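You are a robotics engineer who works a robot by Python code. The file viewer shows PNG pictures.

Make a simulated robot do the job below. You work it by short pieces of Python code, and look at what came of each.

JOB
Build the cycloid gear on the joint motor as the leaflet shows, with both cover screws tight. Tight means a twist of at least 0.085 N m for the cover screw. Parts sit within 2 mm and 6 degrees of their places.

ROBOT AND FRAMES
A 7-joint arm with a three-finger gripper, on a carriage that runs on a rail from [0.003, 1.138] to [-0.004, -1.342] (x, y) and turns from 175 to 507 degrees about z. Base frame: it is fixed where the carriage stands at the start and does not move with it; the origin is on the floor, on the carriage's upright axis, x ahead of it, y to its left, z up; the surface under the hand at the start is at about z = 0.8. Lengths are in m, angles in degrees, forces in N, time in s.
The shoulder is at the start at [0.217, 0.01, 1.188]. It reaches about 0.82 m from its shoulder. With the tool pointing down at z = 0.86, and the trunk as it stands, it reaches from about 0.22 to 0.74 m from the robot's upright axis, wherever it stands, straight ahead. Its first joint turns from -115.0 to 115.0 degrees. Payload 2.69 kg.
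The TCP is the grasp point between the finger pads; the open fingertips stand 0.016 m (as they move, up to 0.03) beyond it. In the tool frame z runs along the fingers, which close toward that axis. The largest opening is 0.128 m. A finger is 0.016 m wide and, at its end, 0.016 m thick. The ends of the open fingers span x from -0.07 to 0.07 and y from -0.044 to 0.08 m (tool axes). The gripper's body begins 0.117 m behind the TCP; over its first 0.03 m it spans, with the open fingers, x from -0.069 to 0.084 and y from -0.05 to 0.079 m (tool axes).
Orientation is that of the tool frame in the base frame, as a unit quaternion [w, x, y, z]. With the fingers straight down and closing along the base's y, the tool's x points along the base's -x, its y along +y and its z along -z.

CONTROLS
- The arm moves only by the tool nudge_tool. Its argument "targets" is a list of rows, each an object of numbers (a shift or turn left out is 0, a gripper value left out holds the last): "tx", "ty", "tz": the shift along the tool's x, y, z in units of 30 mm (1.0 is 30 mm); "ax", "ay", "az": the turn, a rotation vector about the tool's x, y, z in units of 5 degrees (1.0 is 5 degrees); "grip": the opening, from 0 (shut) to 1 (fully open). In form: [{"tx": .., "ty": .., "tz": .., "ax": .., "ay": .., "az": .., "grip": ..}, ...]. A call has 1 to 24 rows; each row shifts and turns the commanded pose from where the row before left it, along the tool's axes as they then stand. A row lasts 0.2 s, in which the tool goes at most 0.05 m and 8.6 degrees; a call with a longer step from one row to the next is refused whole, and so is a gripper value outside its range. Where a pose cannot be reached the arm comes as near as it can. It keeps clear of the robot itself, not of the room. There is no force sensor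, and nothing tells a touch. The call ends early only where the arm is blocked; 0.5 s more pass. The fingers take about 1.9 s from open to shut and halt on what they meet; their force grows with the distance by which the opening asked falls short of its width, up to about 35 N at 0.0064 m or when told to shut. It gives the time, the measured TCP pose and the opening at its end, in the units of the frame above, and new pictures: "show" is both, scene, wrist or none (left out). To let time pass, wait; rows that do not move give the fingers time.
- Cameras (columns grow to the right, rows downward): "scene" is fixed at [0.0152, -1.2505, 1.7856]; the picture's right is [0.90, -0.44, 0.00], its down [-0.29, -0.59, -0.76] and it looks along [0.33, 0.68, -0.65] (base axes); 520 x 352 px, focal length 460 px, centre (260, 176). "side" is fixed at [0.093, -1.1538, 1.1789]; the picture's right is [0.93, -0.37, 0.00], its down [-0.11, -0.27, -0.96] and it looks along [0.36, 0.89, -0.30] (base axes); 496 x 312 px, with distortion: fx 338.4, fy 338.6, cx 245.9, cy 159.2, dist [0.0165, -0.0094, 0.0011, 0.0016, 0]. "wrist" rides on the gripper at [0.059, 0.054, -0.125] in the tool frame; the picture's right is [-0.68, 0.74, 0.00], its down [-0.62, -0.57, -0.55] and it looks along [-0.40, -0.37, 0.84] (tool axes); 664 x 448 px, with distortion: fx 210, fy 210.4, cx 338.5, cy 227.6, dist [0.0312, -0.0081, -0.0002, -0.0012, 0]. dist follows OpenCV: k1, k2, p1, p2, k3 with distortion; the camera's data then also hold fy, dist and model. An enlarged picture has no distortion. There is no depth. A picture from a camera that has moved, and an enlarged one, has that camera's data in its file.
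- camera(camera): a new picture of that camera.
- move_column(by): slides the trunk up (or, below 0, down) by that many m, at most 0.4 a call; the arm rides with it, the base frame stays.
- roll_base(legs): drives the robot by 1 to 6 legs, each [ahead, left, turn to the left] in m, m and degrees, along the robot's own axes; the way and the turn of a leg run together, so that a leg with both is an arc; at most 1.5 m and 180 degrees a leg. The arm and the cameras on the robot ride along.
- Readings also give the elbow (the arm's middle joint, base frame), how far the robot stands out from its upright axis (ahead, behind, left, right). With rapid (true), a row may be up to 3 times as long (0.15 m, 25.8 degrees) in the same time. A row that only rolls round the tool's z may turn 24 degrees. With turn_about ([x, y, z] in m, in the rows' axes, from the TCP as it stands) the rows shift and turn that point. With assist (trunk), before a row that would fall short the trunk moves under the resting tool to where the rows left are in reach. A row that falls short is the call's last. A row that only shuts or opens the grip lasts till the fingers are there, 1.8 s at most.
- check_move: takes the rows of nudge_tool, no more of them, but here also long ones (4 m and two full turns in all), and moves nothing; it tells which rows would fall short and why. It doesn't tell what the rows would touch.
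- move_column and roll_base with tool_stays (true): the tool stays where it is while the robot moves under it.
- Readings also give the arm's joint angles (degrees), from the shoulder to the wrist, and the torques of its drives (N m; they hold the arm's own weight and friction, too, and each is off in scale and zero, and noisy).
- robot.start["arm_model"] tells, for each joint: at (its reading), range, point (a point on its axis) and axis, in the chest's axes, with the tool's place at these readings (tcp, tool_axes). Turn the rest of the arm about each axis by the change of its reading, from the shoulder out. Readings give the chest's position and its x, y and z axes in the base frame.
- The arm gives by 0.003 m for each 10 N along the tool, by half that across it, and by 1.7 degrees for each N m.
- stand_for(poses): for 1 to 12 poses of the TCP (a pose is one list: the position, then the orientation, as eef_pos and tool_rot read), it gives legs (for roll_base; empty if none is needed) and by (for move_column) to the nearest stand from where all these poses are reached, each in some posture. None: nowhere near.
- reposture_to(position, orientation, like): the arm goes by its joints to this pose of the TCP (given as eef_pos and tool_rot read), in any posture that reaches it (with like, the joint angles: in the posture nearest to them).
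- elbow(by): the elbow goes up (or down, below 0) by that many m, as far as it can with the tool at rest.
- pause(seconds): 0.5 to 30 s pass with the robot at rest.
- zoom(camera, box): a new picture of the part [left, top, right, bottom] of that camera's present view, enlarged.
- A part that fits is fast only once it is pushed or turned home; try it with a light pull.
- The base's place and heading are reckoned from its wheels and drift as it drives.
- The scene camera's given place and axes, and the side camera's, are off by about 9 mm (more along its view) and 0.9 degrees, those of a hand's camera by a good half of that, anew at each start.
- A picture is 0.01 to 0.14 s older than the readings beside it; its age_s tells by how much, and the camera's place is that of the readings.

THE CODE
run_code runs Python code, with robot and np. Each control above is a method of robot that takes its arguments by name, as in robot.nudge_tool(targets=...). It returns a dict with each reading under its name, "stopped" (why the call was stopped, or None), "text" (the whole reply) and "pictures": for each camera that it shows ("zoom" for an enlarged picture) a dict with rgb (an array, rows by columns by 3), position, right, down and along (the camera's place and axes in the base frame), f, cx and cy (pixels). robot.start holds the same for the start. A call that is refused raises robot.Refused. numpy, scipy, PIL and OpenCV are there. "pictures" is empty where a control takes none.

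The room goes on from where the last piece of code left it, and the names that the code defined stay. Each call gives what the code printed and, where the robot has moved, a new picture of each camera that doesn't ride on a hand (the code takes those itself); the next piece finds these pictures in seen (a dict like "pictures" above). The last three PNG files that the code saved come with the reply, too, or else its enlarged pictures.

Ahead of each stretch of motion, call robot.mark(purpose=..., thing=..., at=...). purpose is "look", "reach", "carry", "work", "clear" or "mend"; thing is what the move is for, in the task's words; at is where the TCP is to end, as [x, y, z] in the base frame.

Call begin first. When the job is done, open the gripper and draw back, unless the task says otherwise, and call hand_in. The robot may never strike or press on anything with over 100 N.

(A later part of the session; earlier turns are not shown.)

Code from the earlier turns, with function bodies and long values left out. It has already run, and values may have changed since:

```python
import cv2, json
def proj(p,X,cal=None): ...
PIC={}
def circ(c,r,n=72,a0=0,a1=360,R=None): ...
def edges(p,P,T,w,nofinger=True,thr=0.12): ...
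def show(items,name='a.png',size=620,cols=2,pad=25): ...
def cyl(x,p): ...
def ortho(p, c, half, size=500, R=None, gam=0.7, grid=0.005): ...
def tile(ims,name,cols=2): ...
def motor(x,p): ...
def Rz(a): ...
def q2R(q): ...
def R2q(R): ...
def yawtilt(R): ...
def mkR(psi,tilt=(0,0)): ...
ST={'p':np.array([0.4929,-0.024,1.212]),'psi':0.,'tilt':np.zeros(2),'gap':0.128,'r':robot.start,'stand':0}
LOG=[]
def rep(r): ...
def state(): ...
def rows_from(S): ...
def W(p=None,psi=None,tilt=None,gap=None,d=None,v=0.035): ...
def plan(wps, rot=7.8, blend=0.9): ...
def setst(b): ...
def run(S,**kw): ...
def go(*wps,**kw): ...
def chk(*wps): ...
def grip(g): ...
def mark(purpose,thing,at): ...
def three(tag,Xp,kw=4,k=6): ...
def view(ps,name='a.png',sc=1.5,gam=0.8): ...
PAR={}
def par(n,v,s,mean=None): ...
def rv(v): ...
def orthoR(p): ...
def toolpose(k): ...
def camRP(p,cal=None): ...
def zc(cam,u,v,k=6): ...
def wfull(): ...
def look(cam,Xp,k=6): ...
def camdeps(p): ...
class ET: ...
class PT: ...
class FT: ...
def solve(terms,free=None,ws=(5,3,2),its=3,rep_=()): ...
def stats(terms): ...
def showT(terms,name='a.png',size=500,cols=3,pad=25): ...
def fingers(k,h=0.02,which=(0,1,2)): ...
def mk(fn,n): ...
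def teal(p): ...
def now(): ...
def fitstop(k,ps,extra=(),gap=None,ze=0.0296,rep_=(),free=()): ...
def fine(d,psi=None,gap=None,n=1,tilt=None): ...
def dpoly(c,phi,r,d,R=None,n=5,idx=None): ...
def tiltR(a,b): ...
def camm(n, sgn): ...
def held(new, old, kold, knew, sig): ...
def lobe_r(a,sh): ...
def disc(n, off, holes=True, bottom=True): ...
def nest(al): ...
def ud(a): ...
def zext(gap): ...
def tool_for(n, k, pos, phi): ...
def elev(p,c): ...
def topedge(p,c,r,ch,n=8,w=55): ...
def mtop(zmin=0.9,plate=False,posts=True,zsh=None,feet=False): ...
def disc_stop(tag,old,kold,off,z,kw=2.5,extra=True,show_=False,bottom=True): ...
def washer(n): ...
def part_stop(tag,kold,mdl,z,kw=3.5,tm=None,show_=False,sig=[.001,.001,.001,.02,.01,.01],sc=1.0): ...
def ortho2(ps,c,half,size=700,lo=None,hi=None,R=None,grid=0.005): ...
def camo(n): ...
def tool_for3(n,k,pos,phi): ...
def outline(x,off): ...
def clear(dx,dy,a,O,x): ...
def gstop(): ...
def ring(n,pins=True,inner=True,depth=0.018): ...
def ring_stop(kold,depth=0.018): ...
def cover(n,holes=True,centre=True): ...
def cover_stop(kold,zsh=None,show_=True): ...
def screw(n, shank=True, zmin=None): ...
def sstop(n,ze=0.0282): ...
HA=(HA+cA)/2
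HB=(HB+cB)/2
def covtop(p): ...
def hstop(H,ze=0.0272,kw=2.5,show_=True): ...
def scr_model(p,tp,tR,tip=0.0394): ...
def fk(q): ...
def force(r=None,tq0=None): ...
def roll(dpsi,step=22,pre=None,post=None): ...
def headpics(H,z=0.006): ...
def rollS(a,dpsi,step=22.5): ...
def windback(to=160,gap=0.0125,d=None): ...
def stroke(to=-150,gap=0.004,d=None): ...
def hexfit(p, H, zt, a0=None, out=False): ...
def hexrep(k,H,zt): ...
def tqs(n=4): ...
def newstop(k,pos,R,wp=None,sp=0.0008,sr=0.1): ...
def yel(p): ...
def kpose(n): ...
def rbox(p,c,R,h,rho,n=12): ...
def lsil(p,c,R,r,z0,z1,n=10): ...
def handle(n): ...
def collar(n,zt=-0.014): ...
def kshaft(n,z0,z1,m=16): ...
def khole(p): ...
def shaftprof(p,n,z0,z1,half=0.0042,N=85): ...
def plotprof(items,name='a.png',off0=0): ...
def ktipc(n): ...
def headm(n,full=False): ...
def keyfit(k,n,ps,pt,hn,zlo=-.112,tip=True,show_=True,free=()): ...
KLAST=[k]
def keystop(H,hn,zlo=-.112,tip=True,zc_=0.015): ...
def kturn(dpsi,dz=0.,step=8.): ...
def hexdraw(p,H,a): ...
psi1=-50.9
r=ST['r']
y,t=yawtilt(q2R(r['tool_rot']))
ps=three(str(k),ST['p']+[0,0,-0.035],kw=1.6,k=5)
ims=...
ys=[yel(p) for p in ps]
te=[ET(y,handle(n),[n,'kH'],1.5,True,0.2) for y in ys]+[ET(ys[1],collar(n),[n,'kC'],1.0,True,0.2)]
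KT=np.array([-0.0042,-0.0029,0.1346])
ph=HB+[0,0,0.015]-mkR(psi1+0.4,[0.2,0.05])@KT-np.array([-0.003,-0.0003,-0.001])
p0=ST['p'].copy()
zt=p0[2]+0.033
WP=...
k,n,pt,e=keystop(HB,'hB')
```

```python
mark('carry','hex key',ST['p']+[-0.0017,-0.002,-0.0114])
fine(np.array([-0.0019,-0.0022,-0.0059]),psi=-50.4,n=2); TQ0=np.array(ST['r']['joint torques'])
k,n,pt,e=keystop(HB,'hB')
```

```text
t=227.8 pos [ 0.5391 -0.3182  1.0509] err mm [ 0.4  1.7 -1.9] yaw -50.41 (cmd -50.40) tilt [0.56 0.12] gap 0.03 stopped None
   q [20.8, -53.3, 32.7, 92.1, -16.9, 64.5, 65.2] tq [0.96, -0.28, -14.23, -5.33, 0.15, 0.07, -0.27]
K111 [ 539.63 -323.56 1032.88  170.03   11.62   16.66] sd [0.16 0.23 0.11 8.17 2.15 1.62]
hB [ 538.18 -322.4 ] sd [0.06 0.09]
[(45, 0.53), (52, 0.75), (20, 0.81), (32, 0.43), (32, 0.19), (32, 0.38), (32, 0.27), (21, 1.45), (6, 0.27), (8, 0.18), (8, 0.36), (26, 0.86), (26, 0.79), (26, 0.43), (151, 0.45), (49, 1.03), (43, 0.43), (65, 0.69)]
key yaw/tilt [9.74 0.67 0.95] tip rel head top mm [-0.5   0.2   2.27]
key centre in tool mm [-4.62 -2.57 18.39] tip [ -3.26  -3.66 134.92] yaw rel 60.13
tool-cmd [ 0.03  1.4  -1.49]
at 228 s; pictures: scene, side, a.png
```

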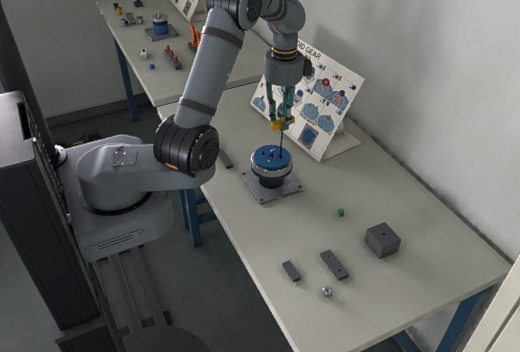

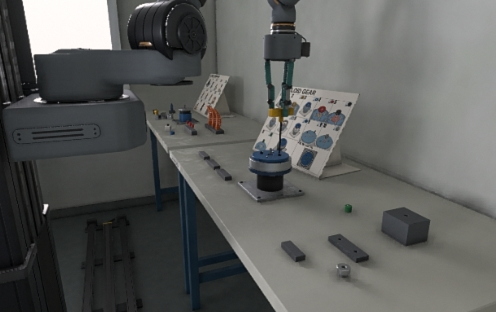

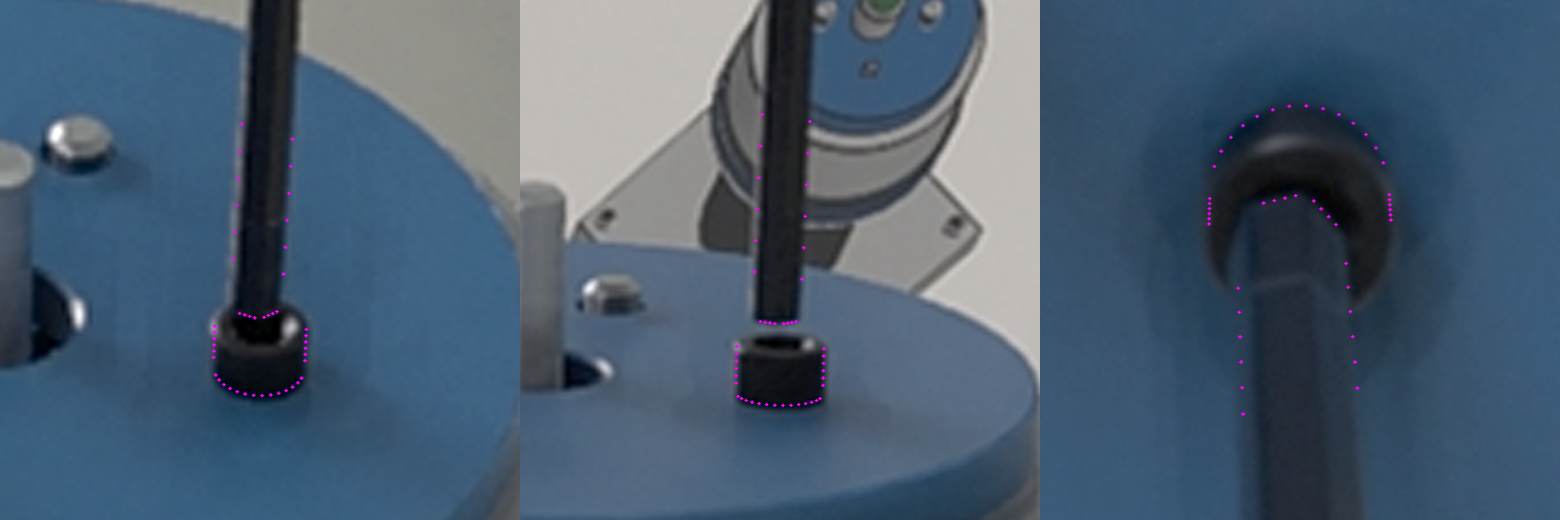

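```python
fine(np.array([0.0003,-0.0002,-0.0062]),n=2); force()
k,n,pt,e=keystop(HB,'hB',zlo=-.106,tip=False)
```

```text
t=228.5 pos [ 0.5385 -0.3186  1.0461] err mm [-0.5  1.5 -0.5] yaw -50.41 (cmd -50.40) tilt [0.51 0.01] gap 0.03 stopped None
   q [21.0, -53.6, 33.4, 92.5, -16.6, 63.1, 65.7] tq [0.35, 0.29, -13.15, -5.28, 0.23, 0.27, -0.26]
force of hand on the part N [ 0.2  0.2 -1.7] twist about z -0.020 d7 0.010
K112 [ 539.72 -323.84 1026.82  167.45    6.89   13.12] sd [0.16 0.23 0.17 8.1  3.07 1.74]
hB [ 538.14 -322.42] sd [0.06 0.09]
[(44, 0.42), (52, 0.93), (20, 0.58), (32, 0.41), (32, 0.19), (32, 0.56), (32, 0.37), (18, 0.84), (26, 0.76), (26, 0.77), (26, 0.36), (142, 0.41), (48, 0.66), (43, 0.45), (65, 0.66)]
key yaw/tilt [9.59 0.39 0.75] tip rel head top mm [ 0.05 -0.62 -3.8 ]
key centre in tool mm [-4.58 -2.81 18.58] tip [ -3.72  -4.02 135.11] yaw rel 59.98
tool-cmd [ 0.    1.46 -1.17]
at 229 s; pictures: scene, side, a.png
```

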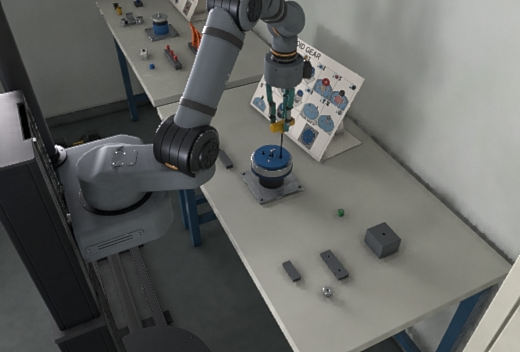

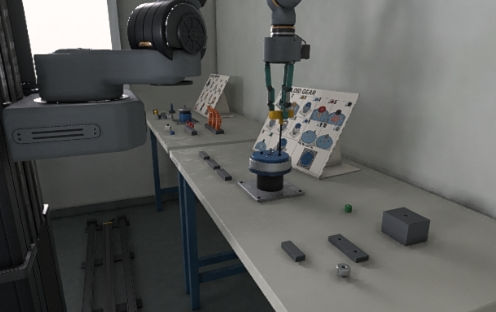

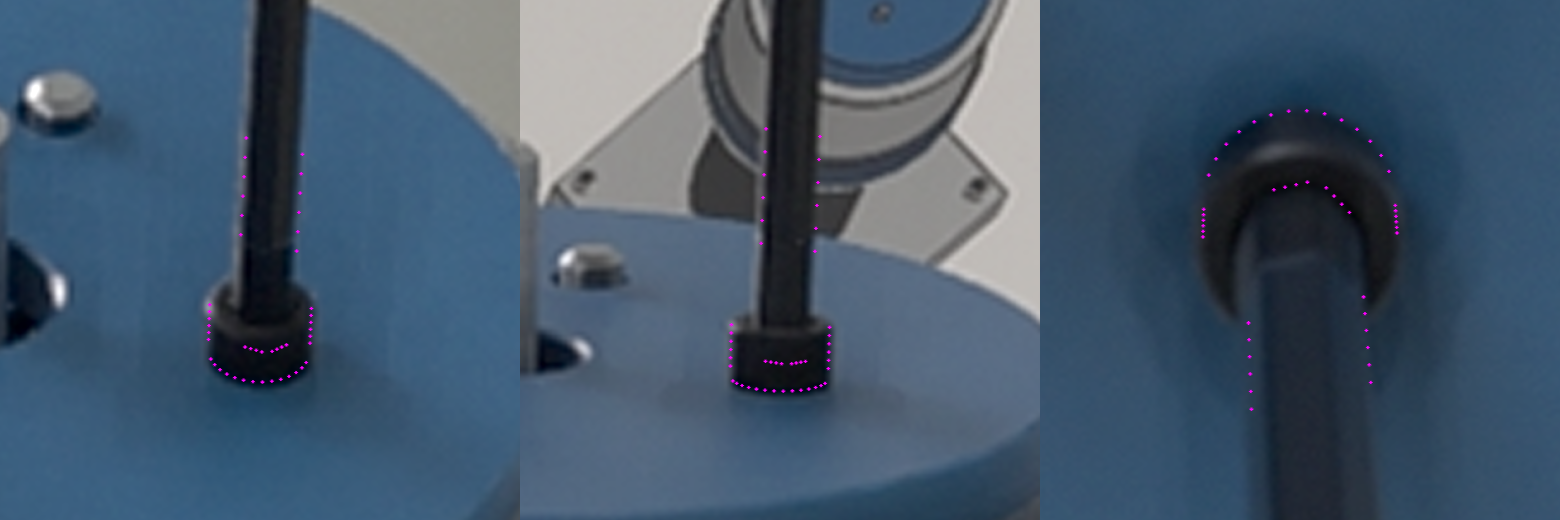

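```python
KT=np.array([-0.0034,-0.0038,0.1350])
mark('work','cover screw 1',ST['p'])
kturn(-32,dz=0.); force(); tqs(2)
```

```text
t=229.7 pos [ 0.5423 -0.3194  1.0452] err mm [ 0.8  1.9 -1.3] yaw -82.30 (cmd -82.40) tilt [ 0.33 -0.14] gap 0.03 stopped None
   q [19.2, -51.2, 32.9, 93.3, -16.7, 62.7, 97.3] tq [1.12, 0.91, -13.56, -5.8, 0.02, 0.11, 0.06]
   twist now 0.293
force of hand on the part N [ 1.6 -0.3 -1. ] twist about z -0.333 d7 0.330
q7 torque over idle [0.13 0.09] mean 0.113
at 231 s; pictures: scene, side
```

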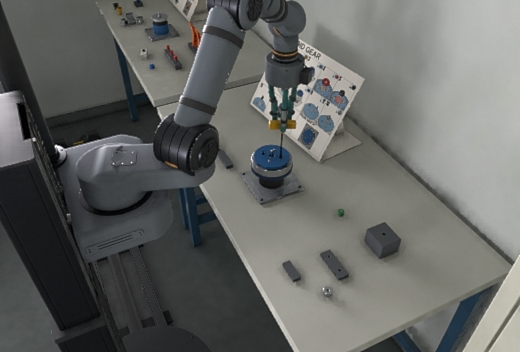

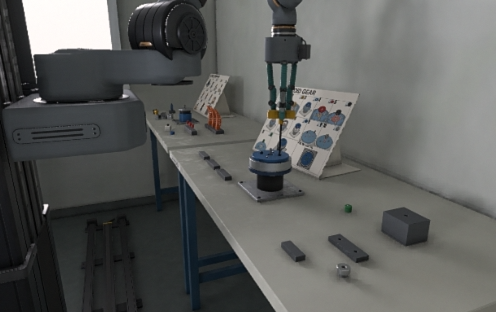

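```python
kturn(-22,dz=0.); force(); tqs(3)
k,n,pt,e=keystop(HB,'hB',zlo=-.106,tip=False)
```

```text
t=231.7 pos [ 0.5436 -0.3211  1.0453] err mm [ 0.9  1.7 -1.2] yaw -104.13 (cmd -104.40) tilt [ 0.14 -0.18] gap 0.03 stopped None
   q [19.1, -51.0, 32.6, 93.2, -17.0, 63.2, 118.9] tq [1.39, 0.71, -13.47, -5.34, 0.43, 0.29, 0.13]
   twist now 0.363
force of hand on the part N [ 0.7 -0.2 -1.5] twist about z -0.413 d7 0.400
q7 torque over idle [0.2  0.27 0.15] mean 0.210
K114 [ 537.94 -324.42 1027.17 -799.18   17.81   -6.85] sd [ 0.16  0.23  0.16 10.63  2.8   2.51]
hB [ 538.26 -322.55] sd [0.07 0.08]
[(53, 0.73), (53, 0.85), (23, 0.67), (32, 0.33), (32, 0.29), (32, 0.59), (32, 0.51), (31, 0.53), (26, 0.67), (26, 0.69), (24, 0.46), (121, 0.44), (42, 0.81), (35, 1.05), (66, 0.65)]
key yaw/tilt [-45.79   1.02  -0.39] tip rel head top mm [ 0.48  0.21 -3.45]
key centre in tool mm [-4.55 -3.27 18.14] tip [ -2.87  -3.32 134.67] yaw rel 58.56
tool-cmd [-0.57  1.93 -1.13]
at 233 s; pictures: scene, side, a.png
```

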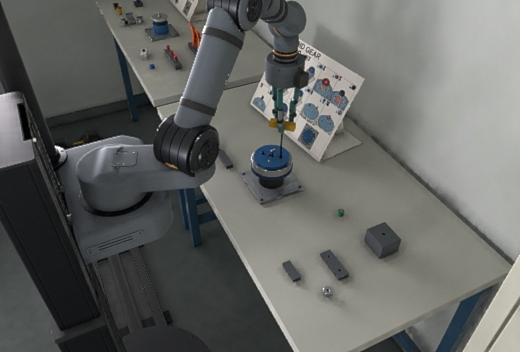

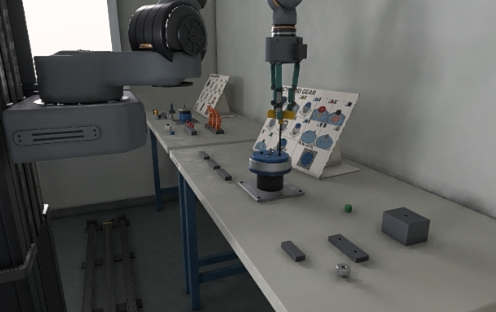

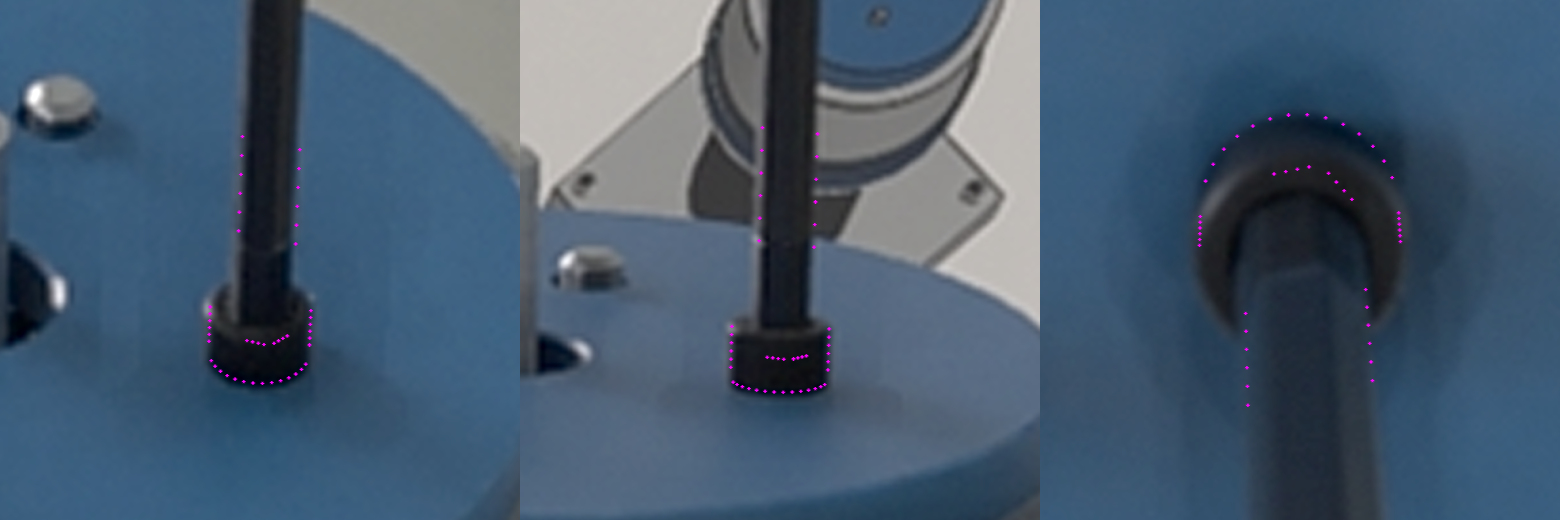

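```python
mark('clear','hex key',ST['p']+[0,0,0.008])
kturn(7); force(); tqs(1)
```

```text
t=233.9 pos [ 0.5433 -0.3214  1.0453] err mm [ 0.9  0.9 -1.2] yaw -97.70 (cmd -97.40) tilt [ 0.64 -0.21] gap 0.03 stopped None
   q [19.5, -51.2, 32.6, 93.3, -16.5, 62.8, 112.2] tq [1.08, -0.24, -12.77, -4.66, 0.07, 0.01, -0.27]
   twist now -0.037
force of hand on the part N [ 0.3 -0.1 -3.7] twist about z 0.001 d7 0.000
q7 torque over idle [0.04] mean 0.043
at 234 s; pictures: scene, side
```

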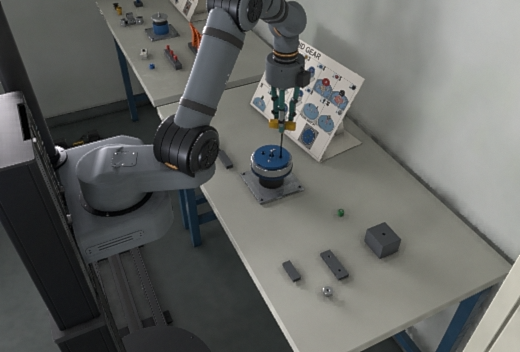

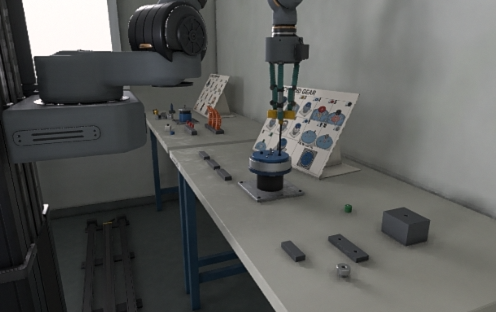

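```python
fine(np.array([0,0,0.007]),n=3); force()
k,n,pt,e=keystop(HB,'hB',zlo=-.106,tip=False)
tile([hexdraw(pt[2],HB,0),hexdraw(pt[0],HB,0)],'b.png',2)
```

```text
t=235.2 pos [ 0.5426 -0.321   1.0511] err mm [ 0.2  1.3 -2.4] yaw -97.70 (cmd -97.40) tilt [ 0.64 -0.21] gap 0.03 stopped None
   q [19.2, -50.9, 31.8, 93.0, -17.0, 64.1, 111.8] tq [0.36, 0.09, -13.58, -5.69, 0.05, 0.14, -0.27]
force of hand on the part N [ 0.6  0.3 -0.7] twist about z -0.002 d7 0.000
K116 [ 538.04 -325.22 1033.22 -674.57   21.13   -1.71] sd [ 0.16  0.23  0.16 11.38  3.3   2.9 ]
hB [ 538.25 -322.55] sd [0.07 0.08]
[(54, 0.76), (56, 0.91), (26, 0.81), (32, 0.31), (32, 0.54), (32, 0.56), (32, 0.64), (29, 0.48), (25, 0.72), (26, 0.68), (25, 0.24), (137, 0.45), (47, 0.95), (43, 1.07), (66, 0.5)]
key yaw/tilt [-38.65   1.21  -0.1 ] tip rel head top mm [-0.   -0.21  2.62]
key centre in tool mm [-4.59 -3.15 18.15] tip [ -3.17  -3.6  134.68] yaw rel 58.97
tool-cmd [-0.71  1.04 -2.05]
at 235 s; pictures: scene, side, a.png, b.png
```

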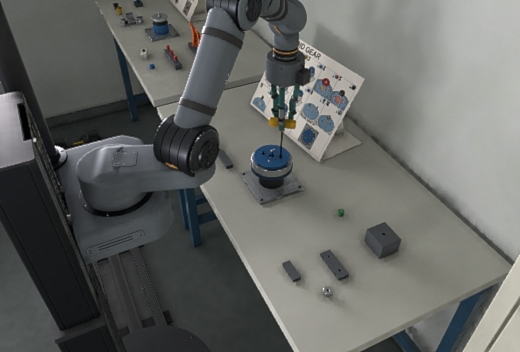

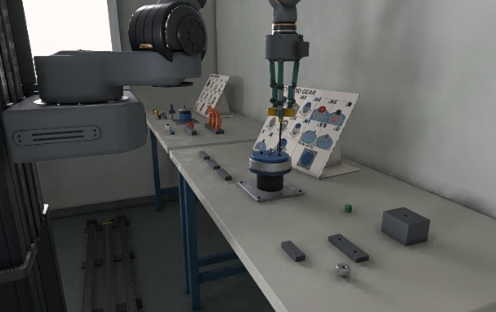

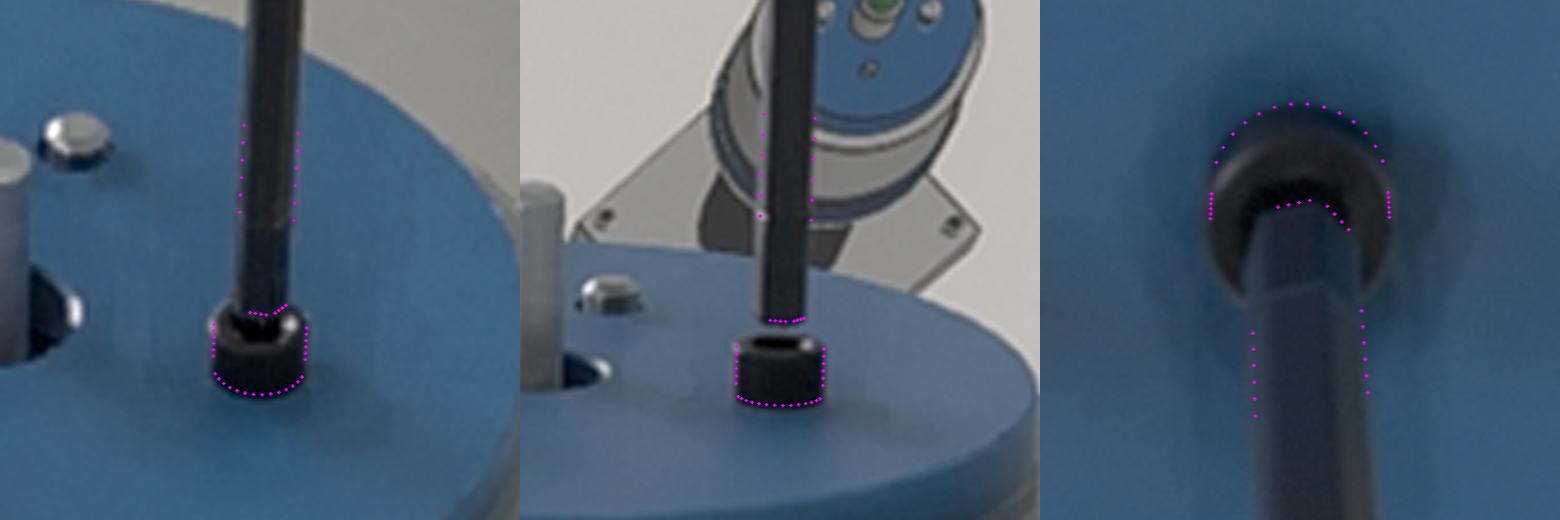

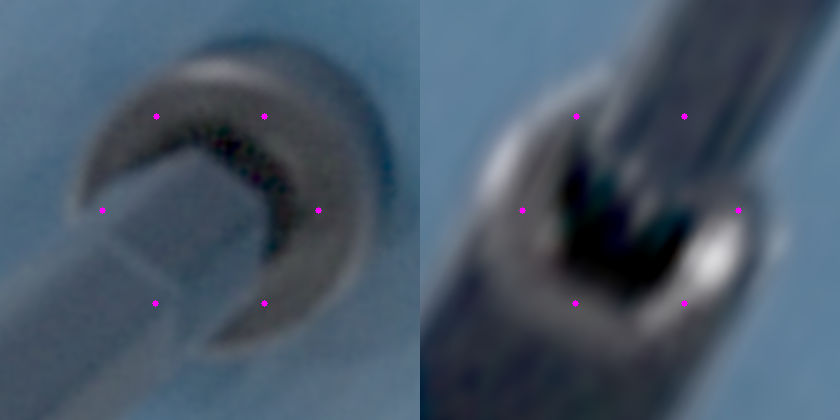

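```python
KB=PAR['kB'][:3].copy(); L=PAR['kL'][0]
pos,yy,tt=tool_for3(n,k,KB+[0,0,L+0.011],-0.4); print(pos,yy,tt)
ph=pos-np.array([0.0015,0.0018,-0.002]); tl=tt-np.array([0.25,-0.15])
mark('carry','hex key',ph)
p0=ST['p'].copy()
WP=[W(d=[0.002,-0.006,0.016],v=0.014),W(p=[0.57,-0.40,1.066],psi=-88),W(p=ph+[-0.012,0.03,0.035],psi=yy-2,tilt=tl),W(p=ph,psi=yy,v=0.02)]
chk(*WP); go(*WP); TQ0=np.array(ST['r']['joint torques'])
def blockstop(tip=True,zlo=-.112):
    k=len(LOG); n='K%d'%k; k0=KLAST[0]
    ps=three(str(k),ST['p']+[0,0,-0.035],kw=1.6,k=5); pt=three(str(k)+'t',KB+[0,0,0.012],kw=6,k=6)
    import io,contextlib
    with contextlib.redirect_stdout(io.StringIO()): fitstop(k,ps,[ET(pt[2],khole,['kB'])],ze=0.0288)
    held(n,'K%d'%k0,k0,k,[.002,.002,.002,.03,.03,.03]); KLAST[0]=k; ys=[yel(p) for p in ps]
    te=[ET(y,handle(n),[n,'kH'],1.5,True,0.2) for y in ys]+[ET(p,kshaft(n,-.062,-.036),[n,'kS']) for p in ps[:2]]+[ET(p,kshaft(n,zlo,zlo+.03),[n,'kS']) for p in pt]
    if tip: te+=[ET(p,ktipc(n),[n,'kS','kL']) for p in pt]
    solve(te,free=[n],ws=(12,8,4),its=2)
    te+=[ET(p,khole,['kB']) for p in pt]+[ET(teal(p),fingers(k),['T%d'%k,'F%d'%k,'rf'],1.5,False,0.3) for p in ps]
    solve(te,free=[n,'T%d'%k,'F%d'%k],ws=(4,3,2),its=2,rep_=[n]); stats(te)
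    c,R=kpose(n); tp=c-R[:,2]*L
    print('key yaw/tilt',np.round(np.degrees(PAR[n][3:]),2),'tip rel hole mm',np.round((tp-KB)*1000,2),'tool-cmd',np.round((toolpose(k)[0]-ST['p'])*1000,2))
    show([(p,kshaft(n,zlo,zlo+.02,6)(p)+(ktipc(n)(p) if tip else [])+khole(p)) for p in pt],'a.png',520,3); return k,n,tp-KB
k,n,e=blockstop()
```

```text
[ 0.668  -0.6578  0.9956] -59.14824087144527 [-0.4896 -0.5467]
14 rows; every row is in reach
t=238.5 pos [ 0.6689 -0.6589  0.9939] err mm [ 2.4  0.7 -3.7] yaw -59.49 (cmd -59.15) tilt [-0.45 -0.8 ] gap 0.03 stopped None
   q [32.5, -21.2, 55.4, 60.8, -21.0, 74.0, 27.6] tq [1.07, -0.66, -17.74, -5.59, 0.12, -0.03, -0.2]
K117 [ 667.9  -664.29  974.72   10.48   -3.09   -3.86] sd [0.18 0.15 0.11 5.15 1.54 1.71]
[(38, 0.65), (40, 0.35), (21, 0.57), (32, 0.4), (32, 0.34), (32, 0.82), (32, 0.25), (22, 0.18), (8, 0.6), (8, 0.27), (4, 0.63), (17, 0.67), (22, 0.71), (20, 0.65), (56, 0.53), (47, 0.31), (65, 0.79)]
key yaw/tilt [ 0.6  -0.18 -0.22] tip rel hole mm [ 0.58 -1.12  8.26] tool-cmd [ 1.35  1.61 -3.66]
at 238 s; pictures: scene, side, a.png
```

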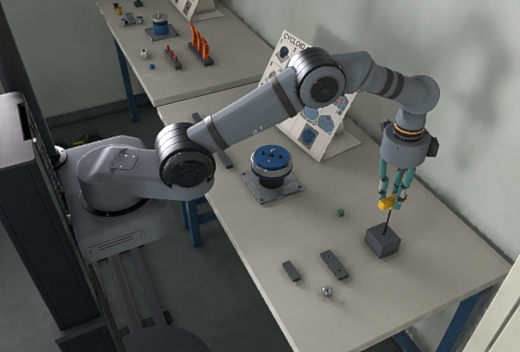

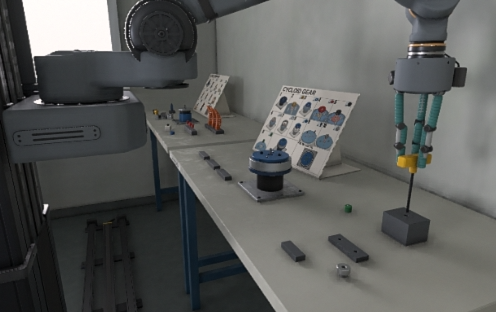

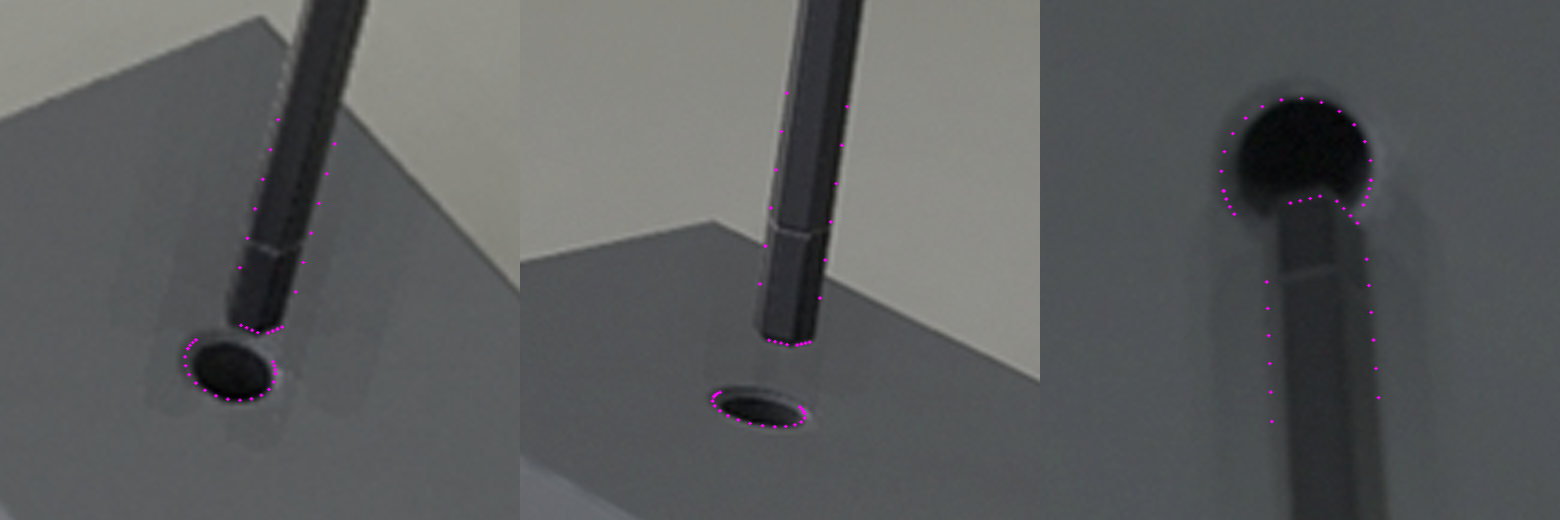

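```python
BU=np.array([0.4560,-0.7297,0.812]); CP=np.array([0.6362,-0.5157,0.811])
for nm,X in (('bush',BU),('cap',CP)):
    PIC['s'+nm]=look('scene',X,6); PIC['d'+nm]=look('side',X,6)
    try: PIC['w'+nm]=look('wrist',X,6)
    except Exception as ex: print(nm,ex)
mark('carry','hex key',ST['p']+[-0.0005,0.0011,-0.0545])
go(W(d=[-0.0005,0.0011,-0.003],v=0.003),W(d=[0,0,-0.011],v=0.007),W(d=[0,0,-0.034],v=0.015),W(d=[0,0,-0.006],v=0.006)); force()
k,n,e=blockstop(tip=False,zlo=-.064)
print('handle centre',PAR[n][:3],'start',PAR['K0'][:3])
def crop(p,X,h,size=420,gam=0.7):
    u,v=proj(p,X); kk=size/(2*h); A=np.array([[kk,0,-kk*(u-h)+.5*kk-.5],[0,kk,-kk*(v-h)+.5*kk-.5]])
    return cv2.warpAffine((255*np.clip(p['rgb']/230.,0,1)**gam).astype(np.uint8),A,(size,size),flags=cv2.INTER_CUBIC)
tile([crop(PIC[c+nm],X,h) for nm,X in (('bush',BU),('cap',CP)) for c,h in (('s',50),('d',65),('w',80))],'b.png',3)
```

```text
t=240.1 pos [ 0.6667 -0.6564  0.9414] err mm [ 0.7  2.1 -2.2] yaw -59.43 (cmd -59.15) tilt [-0.5  -0.64] gap 0.03 stopped None
   q [35.1, -25.0, 61.7, 61.1, -18.6, 66.2, 31.5] tq [-0.67, -0.66, -17.22, -5.2, 0.54, 0.71, -0.18]
force of hand on the part N [-1.6  2.   0.6] twist about z -0.030 d7 0.020
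K118 [ 667.64 -662.56  921.64    8.03    4.56  -13.57] sd [0.16 0.17 0.2  5.37 3.57 3.1 ]
[(37, 0.37), (36, 0.59), (23, 0.53), (32, 0.55), (32, 0.22), (32, 0.74), (32, 0.25), (22, 0.9), (22, 0.84), (22, 0.7), (19, 0.3), (55, 0.39), (47, 0.48), (63, 0.88)]
key yaw/tilt [ 0.46  0.26 -0.78] tip rel hole mm [  1.45   1.5  -44.8 ] tool-cmd [ 1.65  2.25 -2.67]
handle centre [ 0.6676 -0.6626  0.9216] start [ 0.668  -0.6635  0.9211]
at 240 s; pictures: scene, side, a.png, b.png
```

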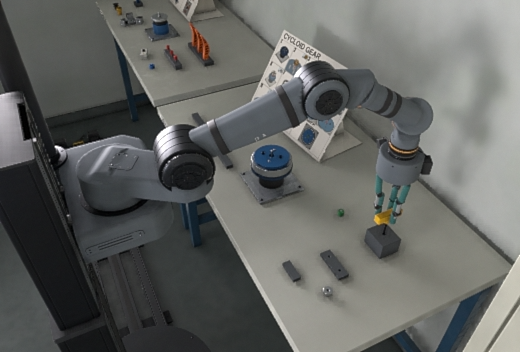

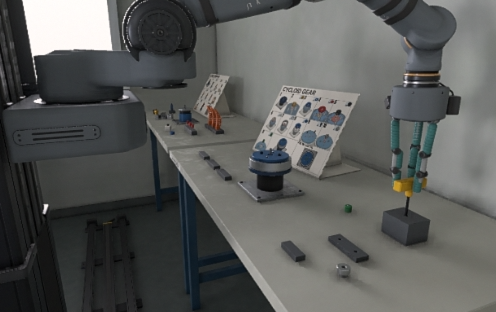

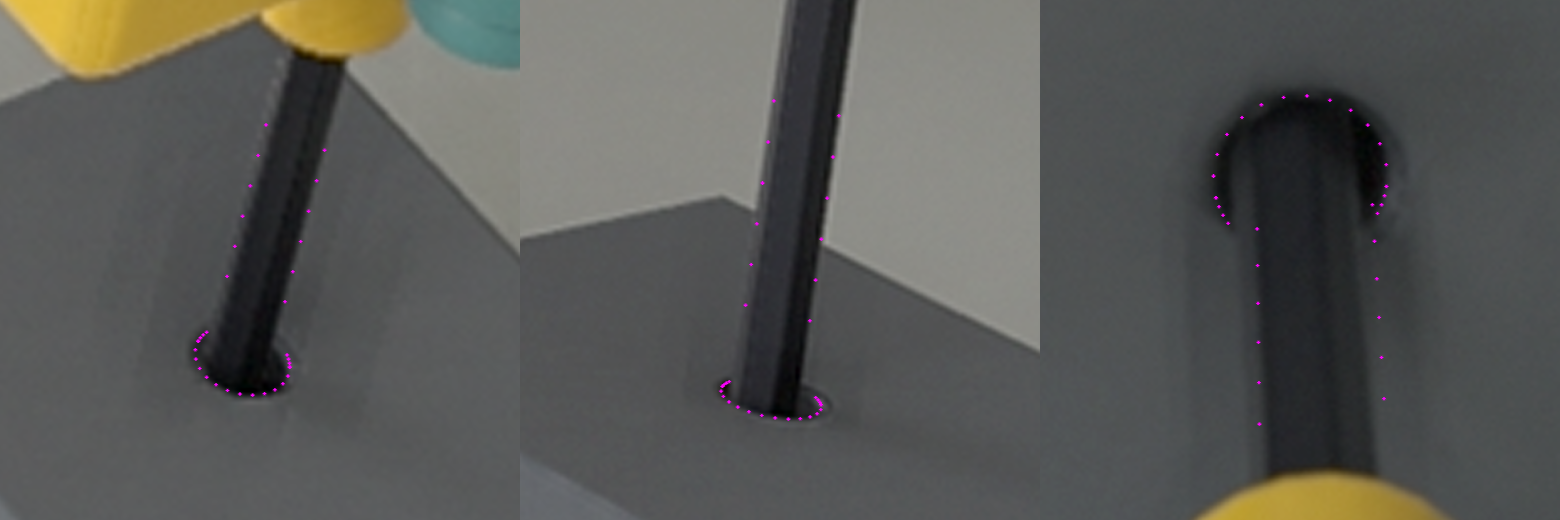

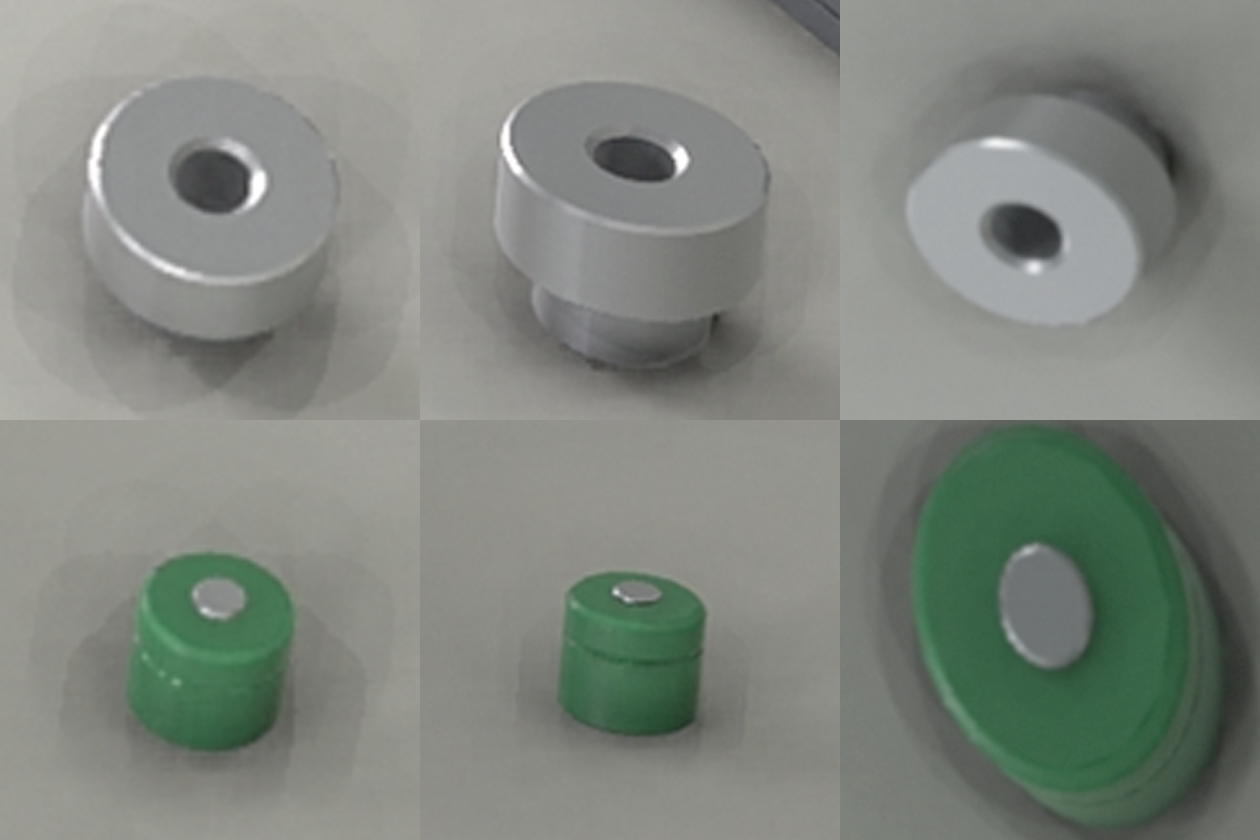

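```python
ZT=0.7998
par('bG',[0.0115,0.010,0.008,0.018,0.0040],[.002,.002,.001,.002,.001]) # flange r, flange h, neck r, height, bore r (with chamfer)
par('B0',[0.456,-0.7297,0.818,0,0,0],[.002,.002,.002,1e-5,1e-5,1e-5])
def lcirc(p,c,R,r,z,a0,a1,n):
    az=np.degrees(np.arctan2(*(R.T@(camRP(p)[1]-c))[1::-1])); A,B=circ([0,0,z],r,n,az+a0,az+a1); return (c+A@R.T,B@R.T)
def bushm(n,neck=True,bore=True,fb=True):
    def fn(p):
        c,R=kpose(n); g=PAR['bG']; l=[lcirc(p,c,R,g[0]-.0002,-.0002,95,265,24)]+lsil(p,c,R,g[0],-g[1]+.001,-.001,6)
        if fb: l+=[lcirc(p,c,R,g[0],-g[1],-80,80,24)]
        if bore: l+=[lcirc(p,c,R,g[4],-0.0001,-60,60,8),lcirc(p,c,R,g[4]-.0005,-0.0008,120,240,8)]
        if neck and p['cam']=='side': l+=[lcirc(p,c,R,g[2]-.0004,-g[3],-55,55,12)]+lsil(p,c,R,g[2],-g[3]+.001,-g[1]-.005,4)
        return l
    return fn
ps=[PIC[c+'bush'] for c in 'sdw']; te=[ET(p,bushm('B0'),['B0','bG']) for p in ps]
solve(te,free=['B0','bG'],ws=(8,5,3,2),rep_=['B0','bG']); stats(te)
par('cG',[0.0085,0.0165,0.0028],[.001,.002,.001]); par('C0',[0.6362,-0.5157,0.8166,0,0,0],[.002,.002,.002,1e-5,1e-5,1e-5])
def capm(n,bot=True,dot=True):
    def fn(p):
        c,R=kpose(n); g=PAR['cG']; l=[lcirc(p,c,R,g[0]-.0003,-.0003,95,265,20)]+lsil(p,c,R,g[0],-g[1]+.001,-.001,8)
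        if bot: l+=[lcirc(p,c,R,g[0],-g[1],-80,80,20)]
        if dot: l+=[lcirc(p,c,R,g[2],0.0003,0,360,12)]
        return l
    return fn
pc=[PIC[c+'cap'] for c in 'sdw']; tc=[ET(p,capm('C0'),['C0','cG'],1.0 if p['cam']!='wrist' else 2.0,False) for p in pc]
solve(tc,free=['C0','cG'],ws=(8,5,3,2),rep_=['C0','cG']); stats(tc)
showT(te+tc,'a.png',500,3)
```

```text
B0 [ 456.1  -729.52  817.85    0.     -0.     -0.  ] sd [0.04 0.05 0.06 0.01 0.01 0.01]
bG [11.98  9.56  8.1  18.64  4.14] sd [0.05 0.13 0.12 0.21 0.07]
[(76, 0.69), (92, 0.37), (67, 0.73)]
C0 [ 636.77 -515.76  815.67    0.     -0.     -0.  ] sd [0.06 0.07 0.11 0.01 0.01 0.01]
cG [ 8.68 15.99  3.07] sd [0.05 0.16 0.1 ]
[(67, 0.2), (68, 0.29), (57, 0.65)]
at 240 s; pictures: a.png
```

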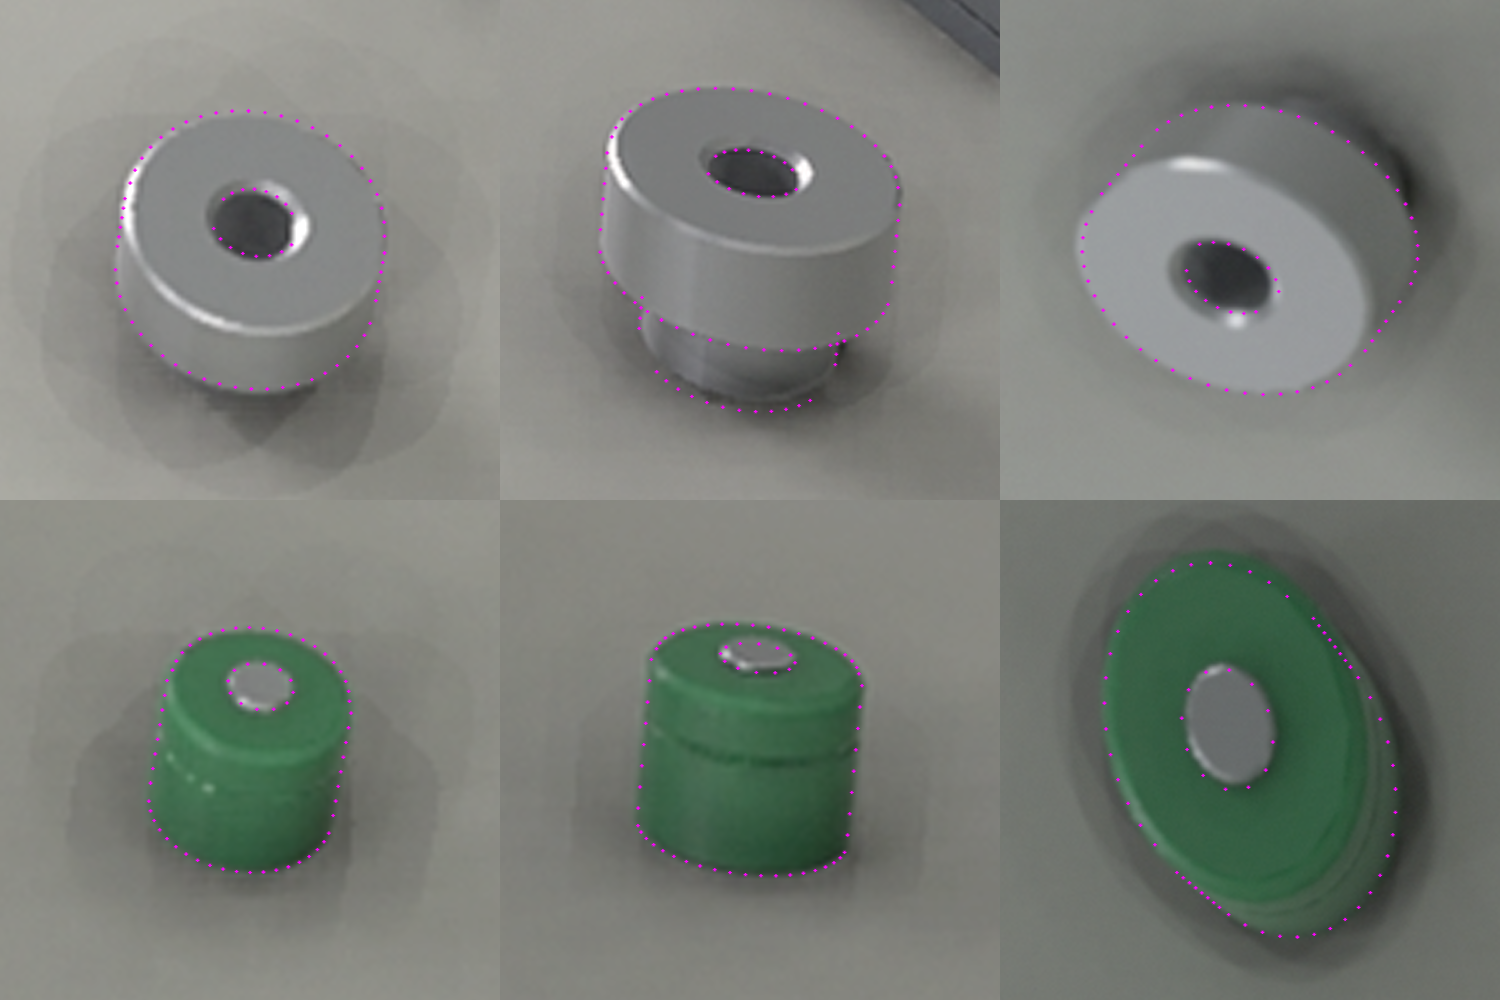

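```python
B0=PAR['B0'][:3].copy(); pg=np.array([B0[0],B0[1],0.8412]); off=np.array([0.0015,0.0008,-0.003])
mark('clear','hex key',ST['p']+[0,0,0.036])
grip(0.046)
mark('reach','grey bush',pg)
p0=ST['p'].copy()
WP=[W(d=[0,0,0.037],v=0.02),W(p=[0.60,-0.68,0.983],gap=0.038,psi=-54,tilt=[-0.2,0.2]),W(p=pg-off+[0.02,0.006,0.06],psi=-45),W(p=pg-off+[0,0,0.014],v=0.02)]
print(np.round(np.array(plan(WP))[:,[0,1,2,3,6]],4)); chk(*WP)
go(*WP); TQ0=np.array(ST['r']['joint torques'])
k=len(LOG); ps=three(str(k),B0+[0,0,0.008],kw=2.2,k=6)
ts=fitstop(k,ps,[ET(ps[2],bushm('B0'),['B0','bG'])],ze=0.0294)
print('tool - grasp',(toolpose(k)[0]-pg)*1000)
show([(p,bushm('B0')(p)+fingers(k)(p)) for p in ps],'a.png',520,3)
```

```text
t=240.9 pos [ 0.666  -0.6564  0.9401] err mm [ 0.   2.1 -3.5] yaw -59.49 (cmd -59.15) tilt [-0.14 -0.71] gap 0.0462 stopped None
   q [35.5, -25.2, 61.5, 61.7, -17.9, 65.7, 31.3] tq [0.61, 0.19, -17.3, -5.78, 0.15, 0.16, -0.28]
[[  0.666   -0.6585   0.9542 -59.1482   0.046 ]
 [  0.6657  -0.6586   0.9735 -59.1305   0.046 ]
 [  0.6452  -0.6653   0.9813 -57.5244   0.038 ]
 [  0.6129  -0.6758   0.9825 -55.0061   0.038 ]
 [  0.5834  -0.6859   0.9726 -52.8105   0.038 ]
 [  0.5559  -0.6956   0.9553 -50.8322   0.038 ]
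 [  0.5283  -0.7053   0.9379 -48.854    0.038 ]
 [  0.5007  -0.7151   0.9206 -46.8758   0.038 ]
 [  0.4761  -0.7237   0.9033 -45.185    0.038 ]
 [  0.4665  -0.7267   0.8856 -45.       0.038 ]
 [  0.4588  -0.729    0.8679 -45.       0.038 ]
 [  0.4546  -0.7303   0.8582 -45.       0.038 ]]
12 rows; every row is in reach
t=243.9 pos [ 0.4556 -0.7251  0.8525] err mm [ 1.   5.2 -5.7] yaw -45.03 (cmd -45.00) tilt [0.45 0.19] gap 0.0378 stopped None
   q [64.3, -46.1, 54.4, 111.3, -2.9, 16.9, 21.4] tq [1.08, -0.12, -14.34, -2.38, 0.13, 0.07, -0.26]
T120 [ 0.15 -0.14 -0.5  -0.93 -0.36 -0.15] sd [1.62 1.59 1.45 0.08 0.09 0.17]
F120 [27.11 29.12] sd [0.06 0.21]
[(87, 0.33), (87, 0.38), (82, 0.46), (76, 0.27)]
tool [ 0.4552 -0.7252  0.8528] yaw -44.97 [0.3882 0.2031] tips z 0.8237 vs cmd mm [ 0.63  5.08 -5.38]
tool - grasp [-0.8699  4.2767 11.6238]
at 244 s; pictures: scene, side, a.png
```

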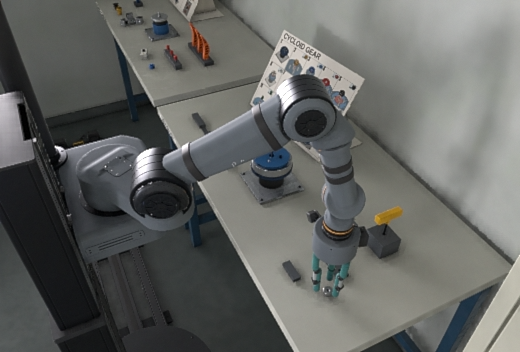

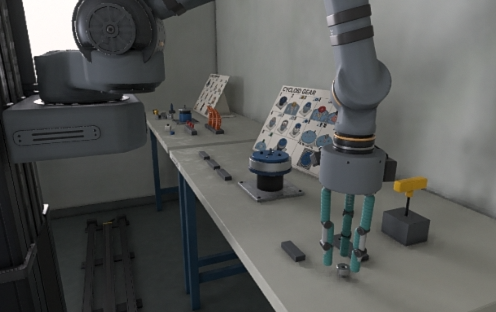

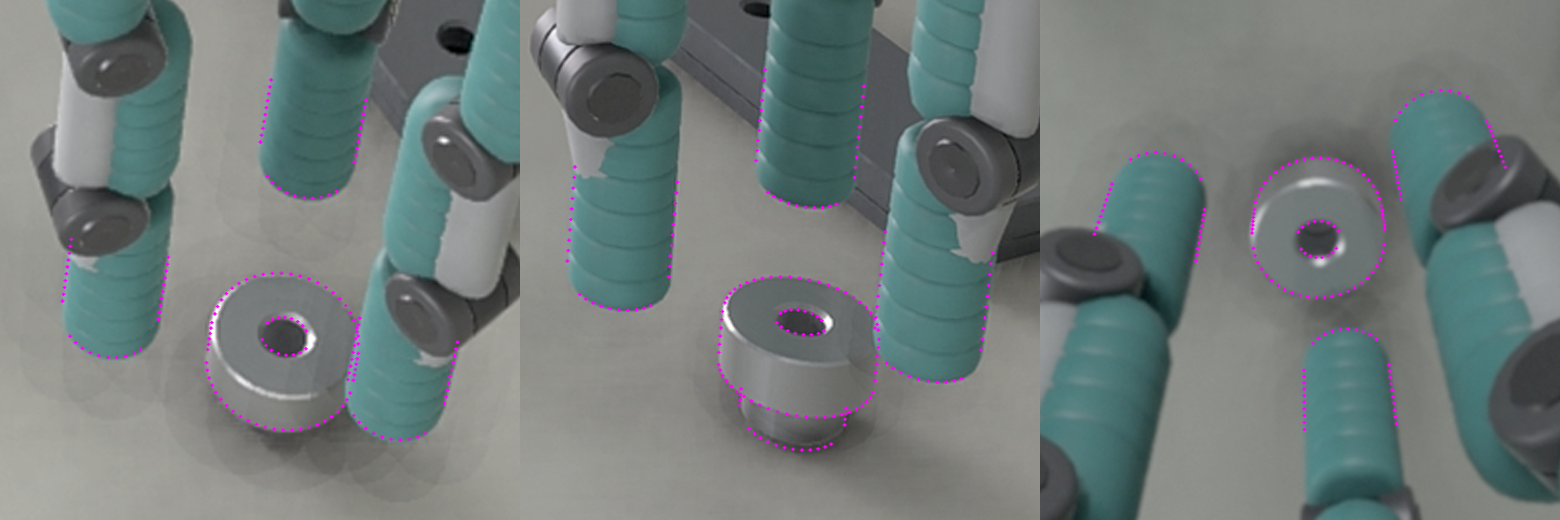

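```python
go(W(d=[0.0009,-0.0045,-0.004],v=0.007),W(d=[0,0,-0.0078],v=0.007)); TQ0=np.array(ST['r']['joint torques'])
k=len(LOG); ps=three(str(k),B0+[0,0,0.004],kw=2.2,k=6)
ts=fitstop(k,ps,[ET(ps[2],bushm('B0'),['B0','bG'])],ze=0.0294)
e=toolpose(k)[0]-pg; print('tool - grasp',e*1000)
```

```text
t=244.9 pos [ 0.4563 -0.7315  0.8406] err mm [ 0.8  3.3 -5.8] yaw -45.03 (cmd -45.00) tilt [0.45 0.19] gap 0.0378 stopped None
   q [64.2, -45.3, 56.9, 109.5, -2.7, 16.0, 20.9] tq [0.48, -0.14, -14.43, -2.36, 0.06, 0.04, -0.2]
T121 [-0.01 -0.04 -0.35 -0.34 -0.14  0.41] sd [1.66 1.65 1.45 0.07 0.08 0.15]
F121 [27.18 29.14] sd [0.06 0.2 ]
[(86, 0.51), (84, 0.51), (82, 0.4), (75, 0.24)]
tool [ 0.4565 -0.7306  0.8401] yaw -45.01 [0.4151 0.1636] tips z 0.8110 vs cmd mm [ 1.    4.23 -6.26]
tool - grasp [ 0.397  -1.0725 -1.0588]
at 245 s; pictures: scene, side, 1042_zoom.png, 1044_zoom.png, 1046_zoom.png
```

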